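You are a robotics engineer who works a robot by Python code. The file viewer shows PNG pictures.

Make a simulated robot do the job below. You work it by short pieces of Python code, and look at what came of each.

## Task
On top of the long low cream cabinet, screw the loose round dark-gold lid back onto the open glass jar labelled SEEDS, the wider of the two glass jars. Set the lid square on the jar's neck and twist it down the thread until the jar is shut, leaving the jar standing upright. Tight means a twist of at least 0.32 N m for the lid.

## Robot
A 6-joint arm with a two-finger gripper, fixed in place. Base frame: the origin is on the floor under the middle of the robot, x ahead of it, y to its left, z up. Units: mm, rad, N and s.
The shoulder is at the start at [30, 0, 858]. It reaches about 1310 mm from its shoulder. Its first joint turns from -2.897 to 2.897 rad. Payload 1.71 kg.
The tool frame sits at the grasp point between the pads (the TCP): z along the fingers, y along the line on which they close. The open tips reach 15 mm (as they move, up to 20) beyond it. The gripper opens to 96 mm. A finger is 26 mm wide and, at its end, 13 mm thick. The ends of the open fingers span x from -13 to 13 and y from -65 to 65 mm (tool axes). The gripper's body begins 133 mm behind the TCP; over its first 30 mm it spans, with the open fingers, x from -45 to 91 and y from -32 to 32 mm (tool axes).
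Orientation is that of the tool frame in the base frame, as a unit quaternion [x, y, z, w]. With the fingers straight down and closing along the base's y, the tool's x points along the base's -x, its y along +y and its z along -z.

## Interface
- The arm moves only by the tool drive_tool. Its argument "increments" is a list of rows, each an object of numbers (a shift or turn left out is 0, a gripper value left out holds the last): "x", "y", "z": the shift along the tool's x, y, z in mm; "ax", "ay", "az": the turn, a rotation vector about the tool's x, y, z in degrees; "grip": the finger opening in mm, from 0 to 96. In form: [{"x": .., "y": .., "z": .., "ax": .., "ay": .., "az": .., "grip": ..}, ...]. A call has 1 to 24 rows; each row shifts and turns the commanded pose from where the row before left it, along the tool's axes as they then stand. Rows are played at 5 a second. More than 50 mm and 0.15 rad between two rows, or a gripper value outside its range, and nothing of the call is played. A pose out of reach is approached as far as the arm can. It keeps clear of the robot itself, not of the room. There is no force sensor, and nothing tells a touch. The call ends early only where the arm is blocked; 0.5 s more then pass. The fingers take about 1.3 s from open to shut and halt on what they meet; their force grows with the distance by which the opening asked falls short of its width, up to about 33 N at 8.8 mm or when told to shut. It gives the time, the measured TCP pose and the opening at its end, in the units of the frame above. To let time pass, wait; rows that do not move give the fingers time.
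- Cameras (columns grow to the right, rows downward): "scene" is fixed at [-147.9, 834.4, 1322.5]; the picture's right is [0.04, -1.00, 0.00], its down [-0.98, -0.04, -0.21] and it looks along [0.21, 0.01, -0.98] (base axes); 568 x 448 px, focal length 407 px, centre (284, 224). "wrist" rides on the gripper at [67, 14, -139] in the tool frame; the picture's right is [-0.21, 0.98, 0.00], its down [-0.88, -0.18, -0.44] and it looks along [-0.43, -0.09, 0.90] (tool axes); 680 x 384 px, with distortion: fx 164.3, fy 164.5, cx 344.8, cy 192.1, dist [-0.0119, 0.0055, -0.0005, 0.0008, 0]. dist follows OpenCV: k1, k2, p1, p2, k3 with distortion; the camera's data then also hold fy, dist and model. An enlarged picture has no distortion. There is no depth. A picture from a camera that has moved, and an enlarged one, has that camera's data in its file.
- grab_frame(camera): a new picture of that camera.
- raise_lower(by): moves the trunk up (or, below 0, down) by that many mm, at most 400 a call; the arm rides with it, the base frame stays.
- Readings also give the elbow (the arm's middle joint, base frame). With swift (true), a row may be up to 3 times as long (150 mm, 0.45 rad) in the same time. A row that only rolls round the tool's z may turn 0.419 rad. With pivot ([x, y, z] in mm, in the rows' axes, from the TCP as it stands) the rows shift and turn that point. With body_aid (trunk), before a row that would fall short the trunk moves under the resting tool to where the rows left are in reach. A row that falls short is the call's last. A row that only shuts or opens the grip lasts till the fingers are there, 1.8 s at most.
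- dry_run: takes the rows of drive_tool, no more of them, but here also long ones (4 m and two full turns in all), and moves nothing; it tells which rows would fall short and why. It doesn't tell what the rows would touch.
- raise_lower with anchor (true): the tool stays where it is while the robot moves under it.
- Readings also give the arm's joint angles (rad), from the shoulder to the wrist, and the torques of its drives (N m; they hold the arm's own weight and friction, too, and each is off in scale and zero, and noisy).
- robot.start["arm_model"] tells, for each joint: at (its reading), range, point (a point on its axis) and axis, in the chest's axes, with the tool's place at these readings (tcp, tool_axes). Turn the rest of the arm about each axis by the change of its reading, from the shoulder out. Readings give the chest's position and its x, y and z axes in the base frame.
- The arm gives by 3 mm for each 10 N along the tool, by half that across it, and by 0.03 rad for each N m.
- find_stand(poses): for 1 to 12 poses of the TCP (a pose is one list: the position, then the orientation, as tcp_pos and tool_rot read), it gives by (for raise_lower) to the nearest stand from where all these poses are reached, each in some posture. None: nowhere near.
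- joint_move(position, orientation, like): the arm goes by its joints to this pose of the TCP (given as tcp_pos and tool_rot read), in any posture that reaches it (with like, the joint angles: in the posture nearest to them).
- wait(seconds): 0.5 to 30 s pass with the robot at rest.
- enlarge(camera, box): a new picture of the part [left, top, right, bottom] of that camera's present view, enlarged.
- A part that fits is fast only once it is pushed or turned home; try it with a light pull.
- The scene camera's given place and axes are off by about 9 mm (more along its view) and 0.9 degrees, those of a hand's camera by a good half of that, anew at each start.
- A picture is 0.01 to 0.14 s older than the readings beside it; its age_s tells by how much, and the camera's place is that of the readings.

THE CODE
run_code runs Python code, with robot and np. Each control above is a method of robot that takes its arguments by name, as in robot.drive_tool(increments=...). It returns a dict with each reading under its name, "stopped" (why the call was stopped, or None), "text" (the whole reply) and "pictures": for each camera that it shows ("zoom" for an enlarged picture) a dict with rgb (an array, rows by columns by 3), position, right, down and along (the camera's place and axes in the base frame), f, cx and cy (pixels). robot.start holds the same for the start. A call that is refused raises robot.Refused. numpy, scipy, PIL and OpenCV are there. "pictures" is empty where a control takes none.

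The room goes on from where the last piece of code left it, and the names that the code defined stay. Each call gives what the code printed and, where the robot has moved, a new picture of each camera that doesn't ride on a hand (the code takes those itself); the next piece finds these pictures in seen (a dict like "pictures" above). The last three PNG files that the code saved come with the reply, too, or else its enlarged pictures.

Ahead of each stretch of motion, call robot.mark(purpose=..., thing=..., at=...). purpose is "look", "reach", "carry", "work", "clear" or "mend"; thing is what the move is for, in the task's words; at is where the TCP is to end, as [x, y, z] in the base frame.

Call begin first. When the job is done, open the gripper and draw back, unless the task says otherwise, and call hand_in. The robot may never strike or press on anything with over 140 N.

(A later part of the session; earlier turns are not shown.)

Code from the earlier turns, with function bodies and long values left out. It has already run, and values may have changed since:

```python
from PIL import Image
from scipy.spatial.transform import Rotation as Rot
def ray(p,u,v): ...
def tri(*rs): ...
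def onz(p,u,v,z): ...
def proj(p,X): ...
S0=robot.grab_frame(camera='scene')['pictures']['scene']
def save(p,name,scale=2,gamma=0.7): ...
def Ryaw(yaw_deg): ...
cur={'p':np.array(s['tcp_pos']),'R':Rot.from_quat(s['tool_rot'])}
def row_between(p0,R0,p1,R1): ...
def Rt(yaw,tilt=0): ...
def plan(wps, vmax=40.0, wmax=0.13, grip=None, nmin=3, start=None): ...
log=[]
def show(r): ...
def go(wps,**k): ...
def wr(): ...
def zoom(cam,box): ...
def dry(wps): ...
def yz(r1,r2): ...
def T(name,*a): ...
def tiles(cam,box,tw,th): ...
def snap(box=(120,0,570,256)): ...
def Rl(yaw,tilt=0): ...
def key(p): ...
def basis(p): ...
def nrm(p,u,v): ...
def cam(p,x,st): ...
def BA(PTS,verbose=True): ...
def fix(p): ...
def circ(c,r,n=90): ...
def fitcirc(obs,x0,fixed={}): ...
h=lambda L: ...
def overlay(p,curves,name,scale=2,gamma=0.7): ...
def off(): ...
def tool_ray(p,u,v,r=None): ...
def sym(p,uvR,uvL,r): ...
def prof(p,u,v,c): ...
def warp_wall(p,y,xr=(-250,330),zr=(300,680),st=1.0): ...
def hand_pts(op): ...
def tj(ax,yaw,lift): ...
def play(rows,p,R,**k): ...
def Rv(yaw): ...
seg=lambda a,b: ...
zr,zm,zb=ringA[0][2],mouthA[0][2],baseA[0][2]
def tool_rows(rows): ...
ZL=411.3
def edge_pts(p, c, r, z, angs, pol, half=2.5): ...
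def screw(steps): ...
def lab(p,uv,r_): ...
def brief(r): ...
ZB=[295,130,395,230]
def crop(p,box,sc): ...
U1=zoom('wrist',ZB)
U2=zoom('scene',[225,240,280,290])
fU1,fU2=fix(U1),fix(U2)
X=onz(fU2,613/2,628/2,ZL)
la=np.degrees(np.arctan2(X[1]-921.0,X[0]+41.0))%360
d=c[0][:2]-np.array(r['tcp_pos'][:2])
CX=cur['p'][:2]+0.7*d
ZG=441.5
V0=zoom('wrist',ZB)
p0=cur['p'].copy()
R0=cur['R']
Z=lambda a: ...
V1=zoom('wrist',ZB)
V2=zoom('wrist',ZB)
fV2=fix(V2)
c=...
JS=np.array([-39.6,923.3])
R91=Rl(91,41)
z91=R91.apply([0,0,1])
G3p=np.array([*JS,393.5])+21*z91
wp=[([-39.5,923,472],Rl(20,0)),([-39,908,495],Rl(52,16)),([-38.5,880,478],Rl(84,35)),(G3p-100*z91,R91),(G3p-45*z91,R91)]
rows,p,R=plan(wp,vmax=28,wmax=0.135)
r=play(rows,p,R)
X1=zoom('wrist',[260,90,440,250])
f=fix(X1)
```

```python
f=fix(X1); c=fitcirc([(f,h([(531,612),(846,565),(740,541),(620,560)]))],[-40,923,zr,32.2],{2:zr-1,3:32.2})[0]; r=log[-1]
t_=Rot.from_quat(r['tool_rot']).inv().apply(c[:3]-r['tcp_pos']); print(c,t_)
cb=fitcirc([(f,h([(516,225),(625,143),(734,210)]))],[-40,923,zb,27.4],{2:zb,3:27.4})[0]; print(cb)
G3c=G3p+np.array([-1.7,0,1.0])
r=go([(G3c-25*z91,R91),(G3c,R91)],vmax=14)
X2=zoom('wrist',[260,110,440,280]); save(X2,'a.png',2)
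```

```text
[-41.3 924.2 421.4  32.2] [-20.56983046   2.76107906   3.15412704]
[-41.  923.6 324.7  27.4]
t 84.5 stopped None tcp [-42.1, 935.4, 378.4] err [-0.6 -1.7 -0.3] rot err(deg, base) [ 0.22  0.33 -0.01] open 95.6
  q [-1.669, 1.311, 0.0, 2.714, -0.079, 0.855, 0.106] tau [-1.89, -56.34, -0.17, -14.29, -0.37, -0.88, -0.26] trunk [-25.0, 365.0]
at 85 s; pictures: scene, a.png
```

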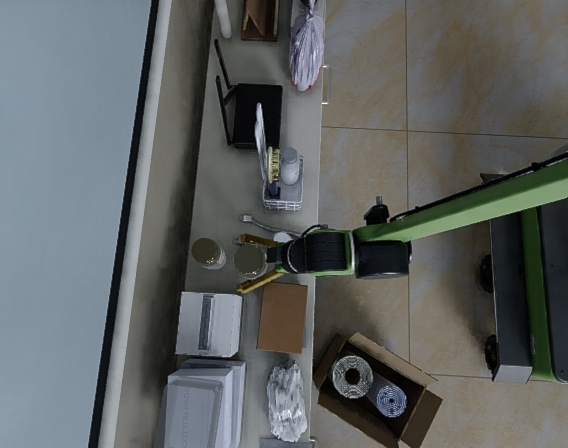

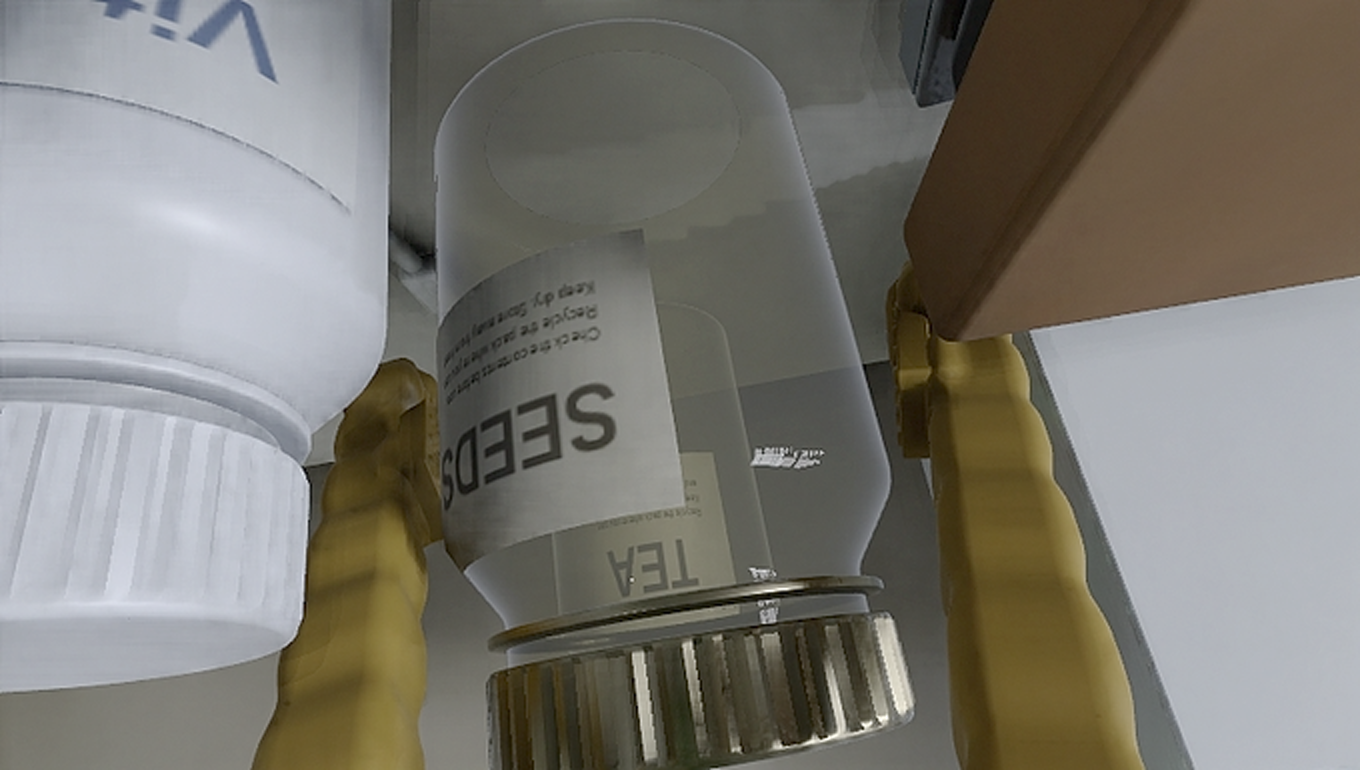

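```python
r=robot.drive_tool(increments=[{'grip':66}]); show(r); GR2=r
X3=zoom('wrist',[260,110,440,280]); save(X3,'a.png',2)
robot.mark(purpose='carry',thing='glass jar labelled SEEDS',at=[121,1042,378])
if 86<r['opening']<91:
    r=go([(G3c+[0,0,22],R91)],vmax=12)
    X4=zoom('wrist',[260,110,440,280]); save(X4,'b.png',2)
```

```text
t 85.5 stopped None tcp [-41.9, 937.3, 377.7] err [-0.4  0.2 -1. ] rot err(deg, base) [0.15 0.4  0.01] open 88.8
  q [-1.669, 1.309, 0.0, 2.714, -0.077, 0.855, 0.105] tau [-3.39, -54.98, -0.26, -14.29, -0.05, -0.61, -0.18] trunk [-25.0, 365.0]
t 86.7 stopped None tcp [-41.7, 935.4, 399.9] err [-0.2 -1.7 -0.8] rot err(deg, base) [0.15 0.4  0.01] open 88.8
  q [-1.669, 1.269, 0.0, 2.7, -0.077, 0.855, 0.106] tau [-1.75, -56.78, 0.15, -15.13, -0.23, -1.21, -0.36] trunk [-25.0, 365.0]
at 87 s; pictures: scene, a.png, b.png
```

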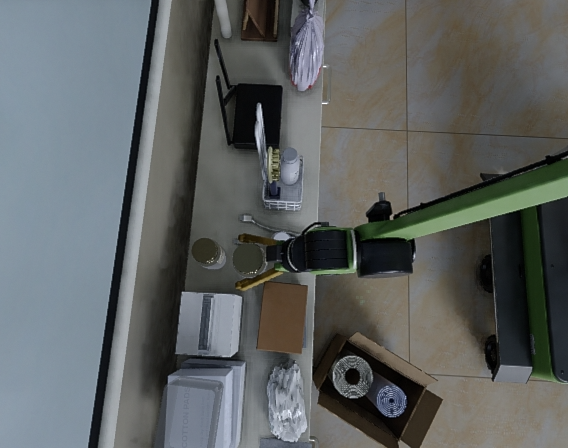

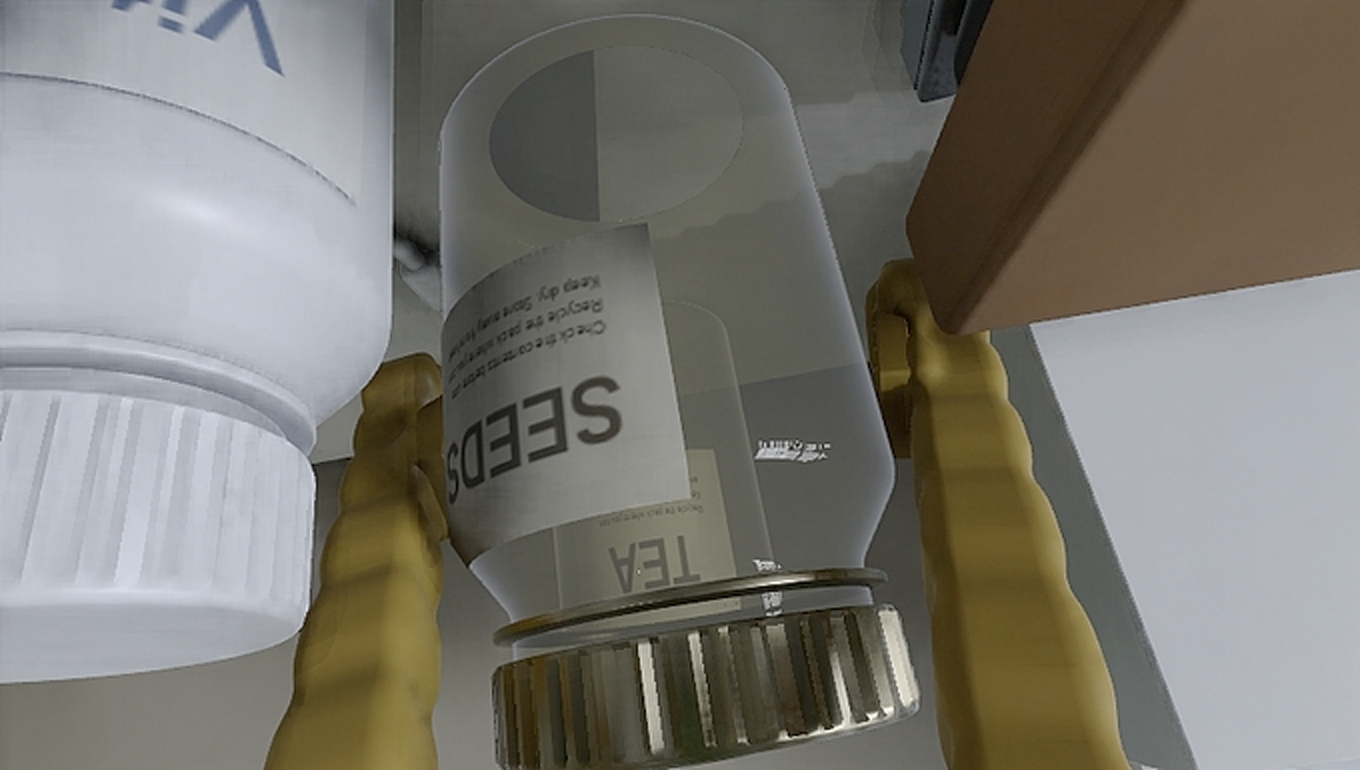

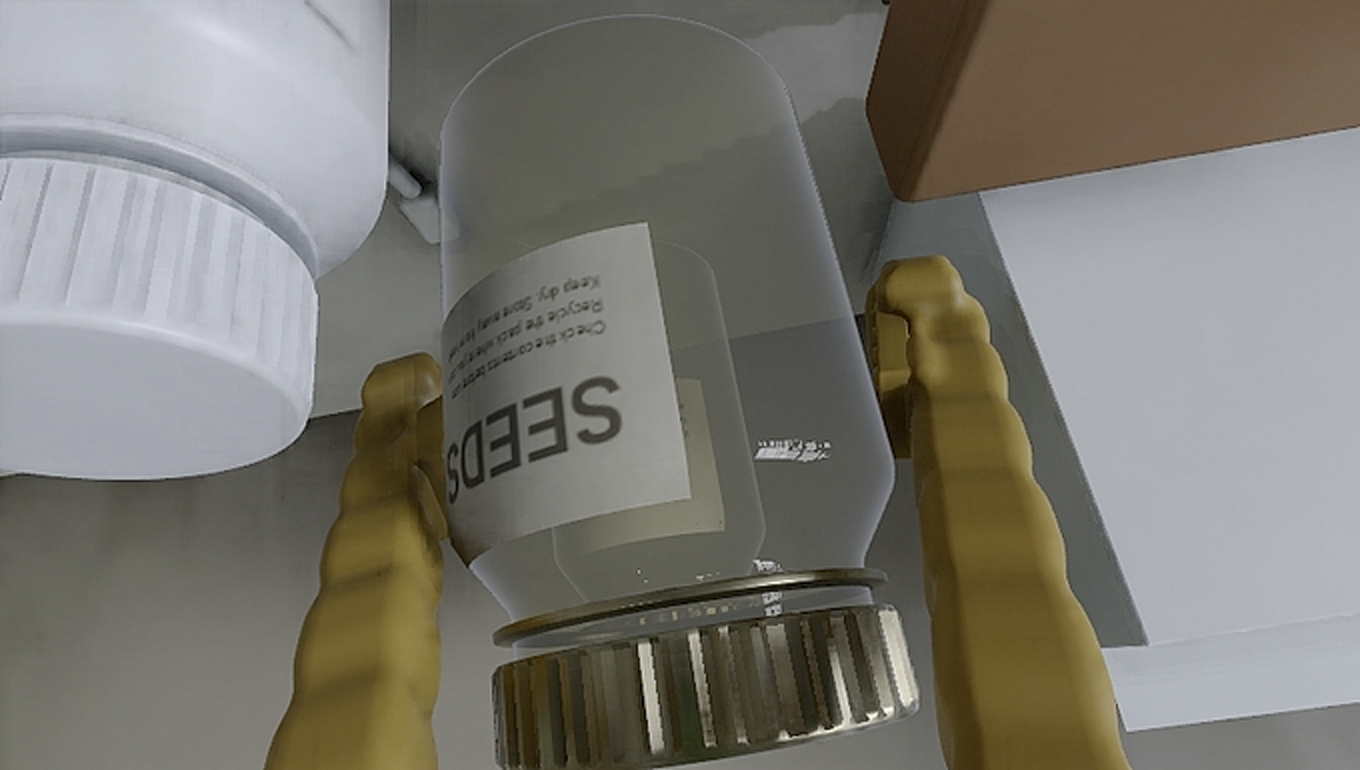

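```python
HOME=[115.2,1032.5]
wp=[tj([-39,924],91,88),tj([-22,925],89,110),tj([40,934],76,112),tj([84,972],64,94),tj([106,1012],60,50),tj(HOME,60,18),tj(HOME,60,5)]
r=go(wp,vmax=22,wmax=0.1)
X5=zoom('wrist',[260,110,440,280]); save(X5,'a.png',2)
```

```text
t 90.6 stopped None tcp [122.5, 1043.3, 380.6] err [ 0.4 -1.1 -0.6] rot err(deg, base) [0.25 0.42 0.16] open 88.8
  q [-1.569, 1.452, 0.0, 2.419, -0.417, 0.962, 0.649] tau [-2.01, -64.87, 0.17, -20.34, -0.82, -0.86, -0.25] trunk [-25.0, 365.0]
at 91 s; pictures: scene, a.png
```

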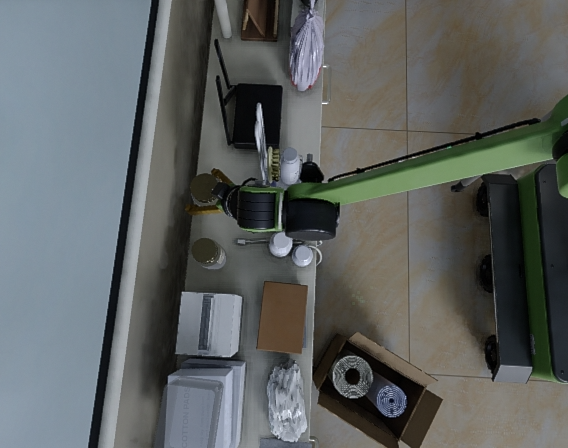

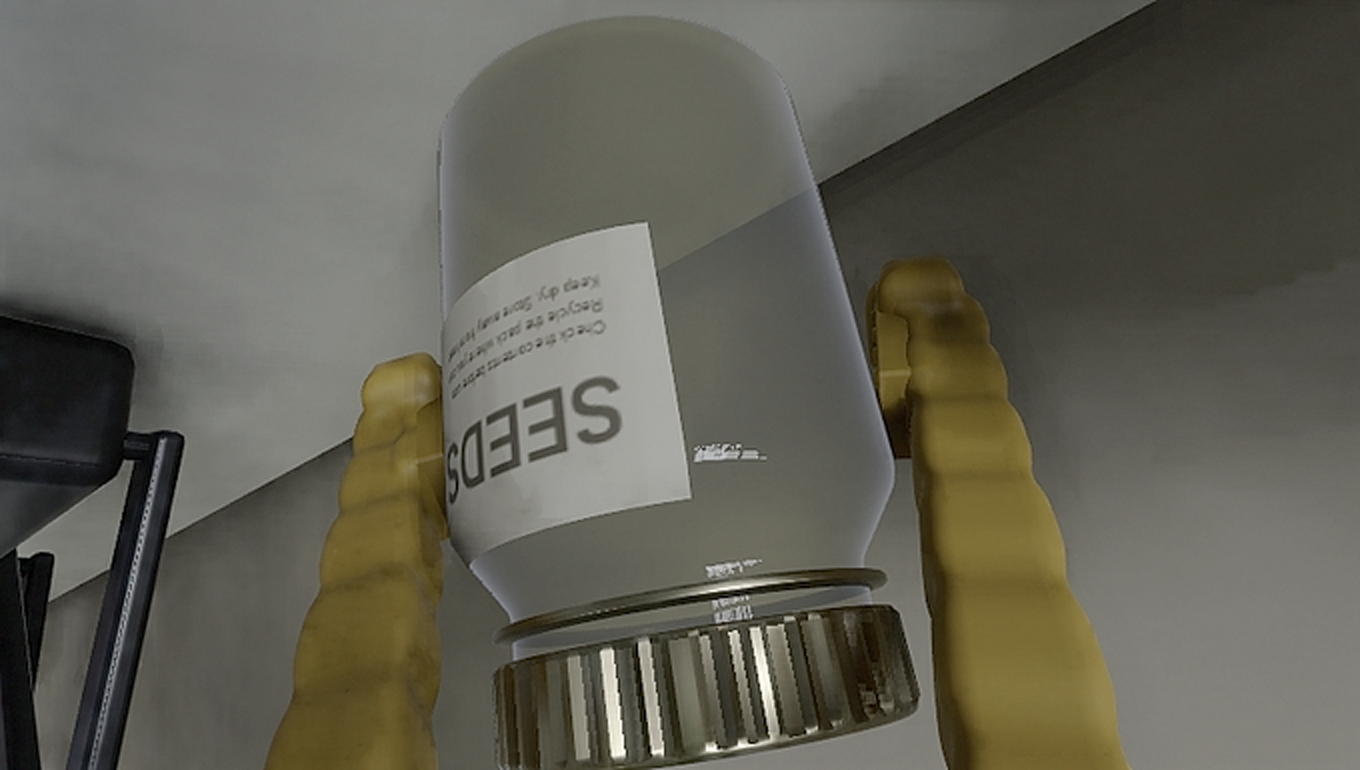

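```python
r=go([(cur['p']+[0,-0.3,-3.3],cur['R'])],vmax=5,nmin=2)
X6=zoom('wrist',[260,110,440,280]); save(X6,'a.png',2)
```

```text
t 91.3 stopped None tcp [121.9, 1044.2, 379.3] err [-0.2  0.1  1.4] rot err(deg, base) [0.29 0.36 0.09] open 88.8
  q [-1.569, 1.454, 0.0, 2.423, -0.417, 0.96, 0.649] tau [-1.48, -61.84, -0.08, -18.14, -0.41, -0.14, -0.25] trunk [-25.0, 365.0]
at 91 s; pictures: scene, a.png
```

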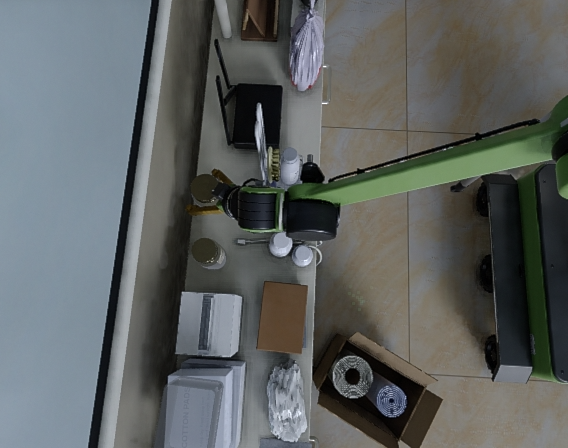

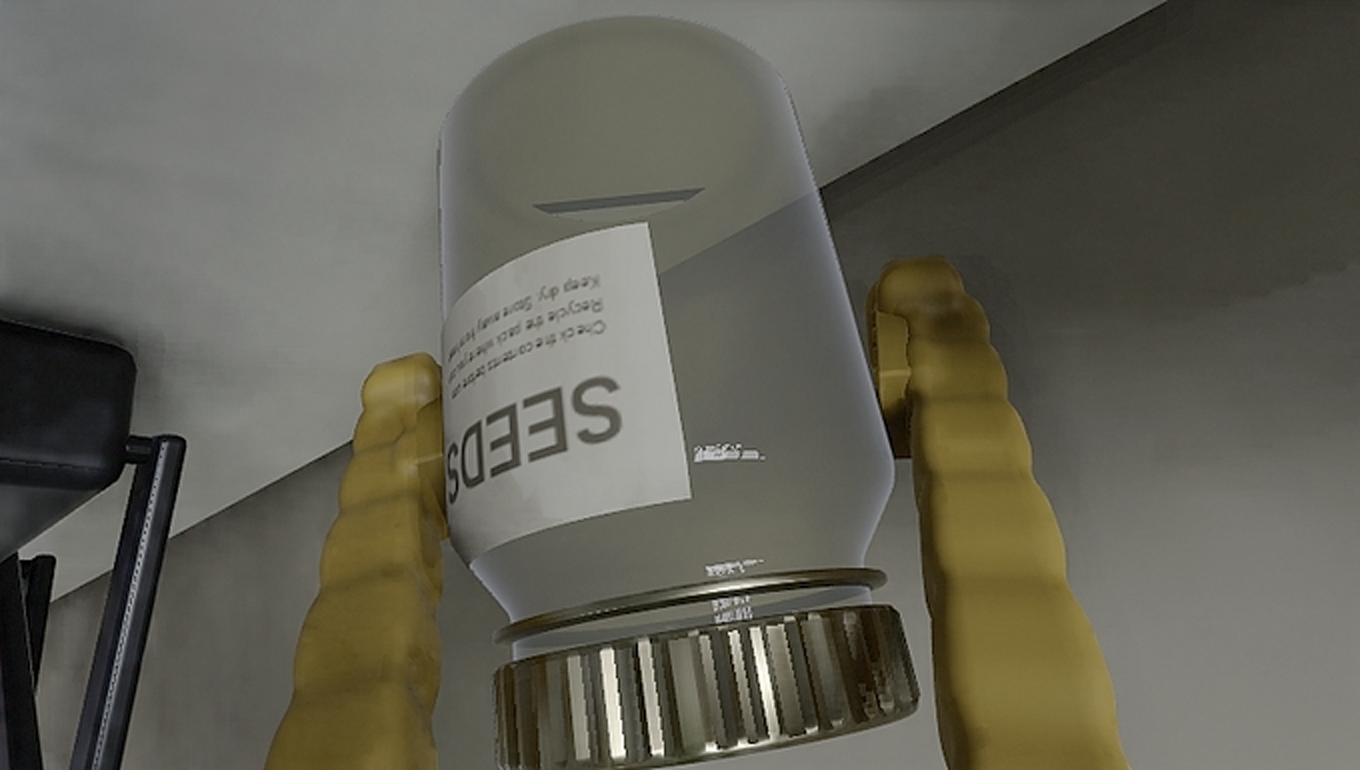

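```python
robot.mark(purpose='clear',thing='glass jar labelled SEEDS',at=[15,880,590])
r=robot.drive_tool(increments=[{'grip':96}]); show(r)
zt=cur['R'].apply([0,0,1])
r=go([(cur['p']-95*zt,cur['R']),([52,942,515],Rl(62,38)),([15,880,590],Rl(66,30))],vmax=28)
Y0=wr()
Y1=zoom('wrist',[290,90,400,190]); save(Y1,'a.png',2,0.7)
Y2=zoom('scene',[175,165,245,220]); save(Y2,'b.png',2,0.8)
SE=robot.grab_frame(camera='scene')['pictures']['scene']
Image.fromarray(np.hstack([crop(S0,(160,0,340,448),2),crop(SE,(160,0,340,448),2)])).save('c.png')
```

```text
t 91.9 stopped None tcp [122.5, 1045.0, 377.1] err [ 0.4  0.9 -0.8] rot err(deg, base) [0.25 0.42 0.16] open 96.1
  q [-1.567, 1.456, 0.0, 2.423, -0.415, 0.958, 0.649] tau [-1.82, -62.96, 0.21, -19.94, -0.62, -0.48, -0.3] trunk [-25.0, 365.0]
t 95.0 stopped None tcp [16.9, 878.1, 588.2] err [ 1.9 -1.9 -1.8] rot err(deg, base) [0.28 0.19 0.07] open 96.1
  q [-1.672, 0.887, 0.0, 2.492, -0.29, 1.117, 0.581] tau [-1.72, -50.98, 0.18, -18.53, -0.63, -0.49, -0.18] trunk [-25.0, 365.0]
at 95 s; pictures: scene, a.png, b.png, c.png
```

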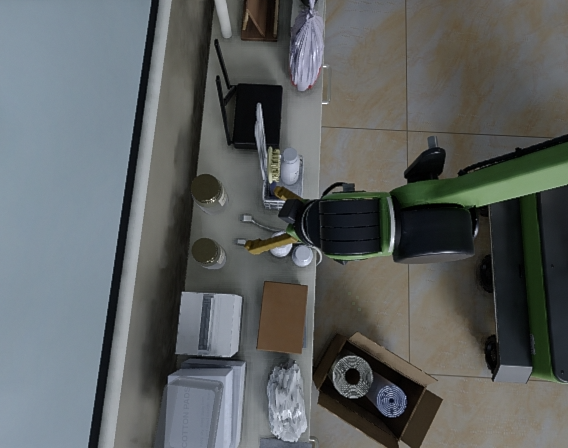

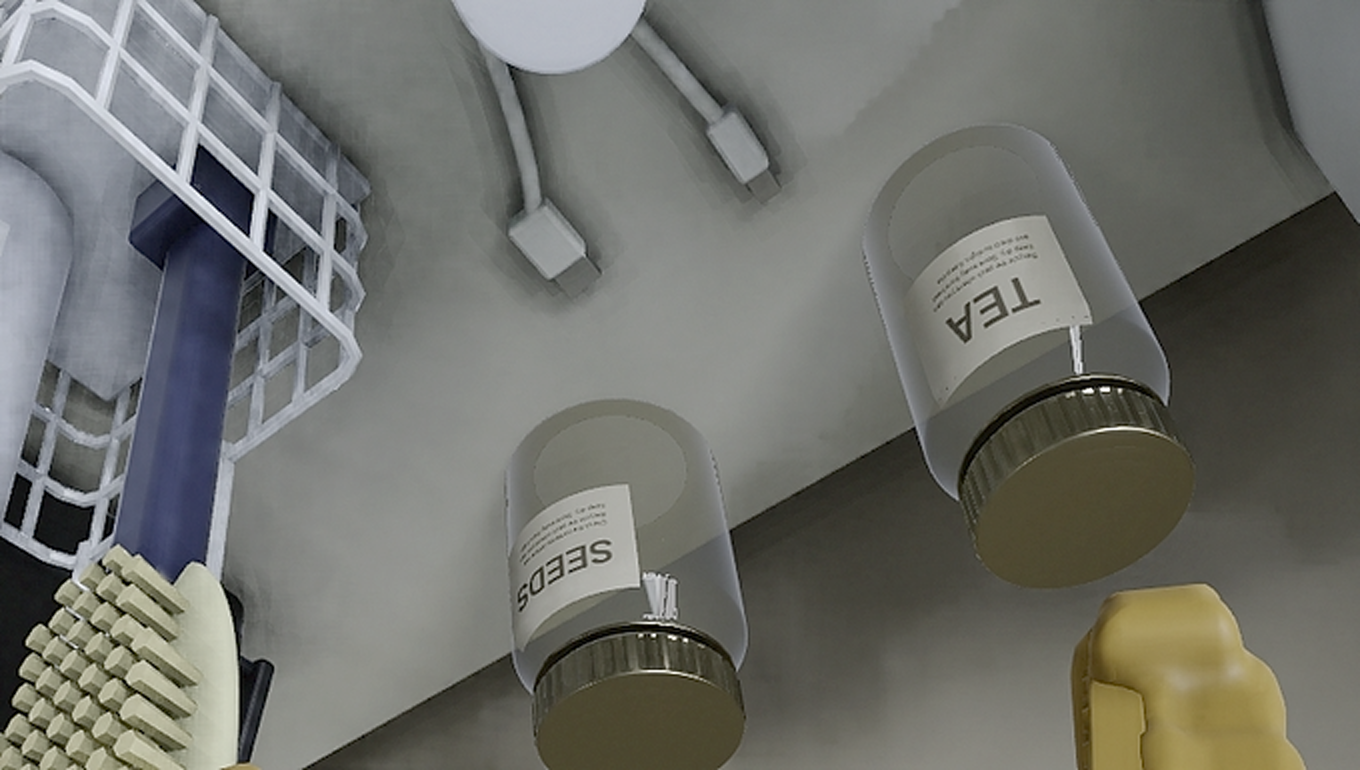

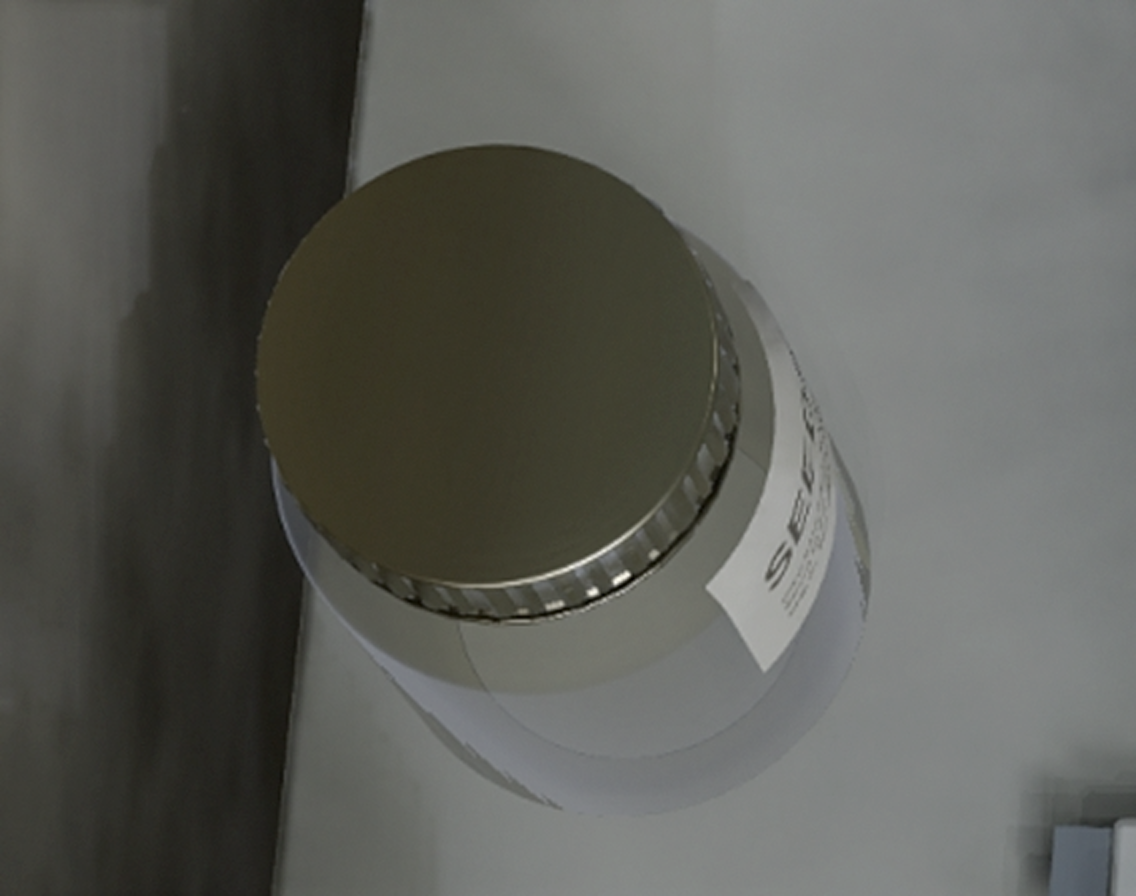

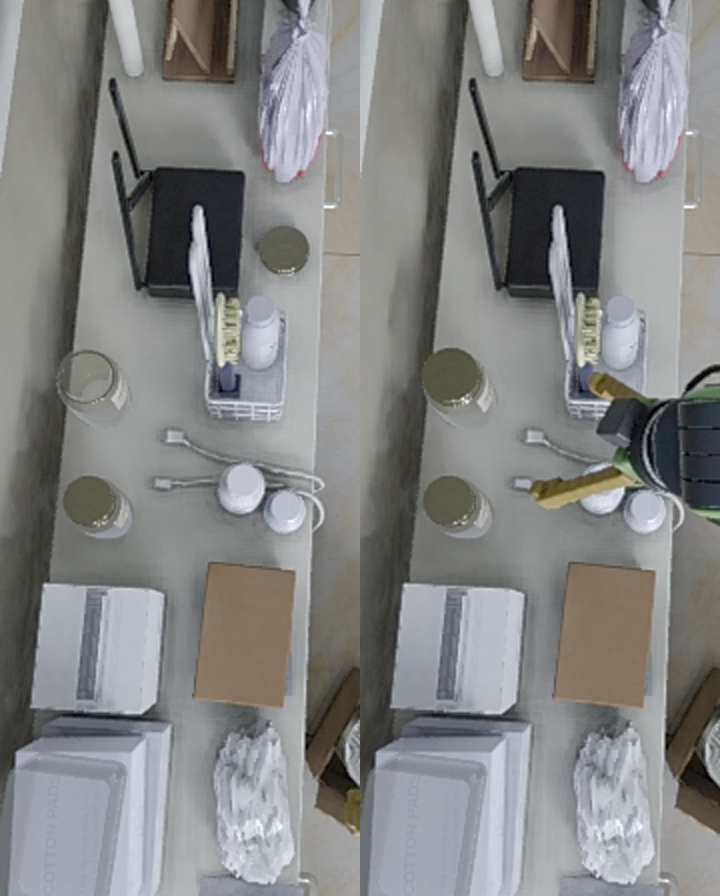

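Request:
hand_in()

```text
Handed in.
```

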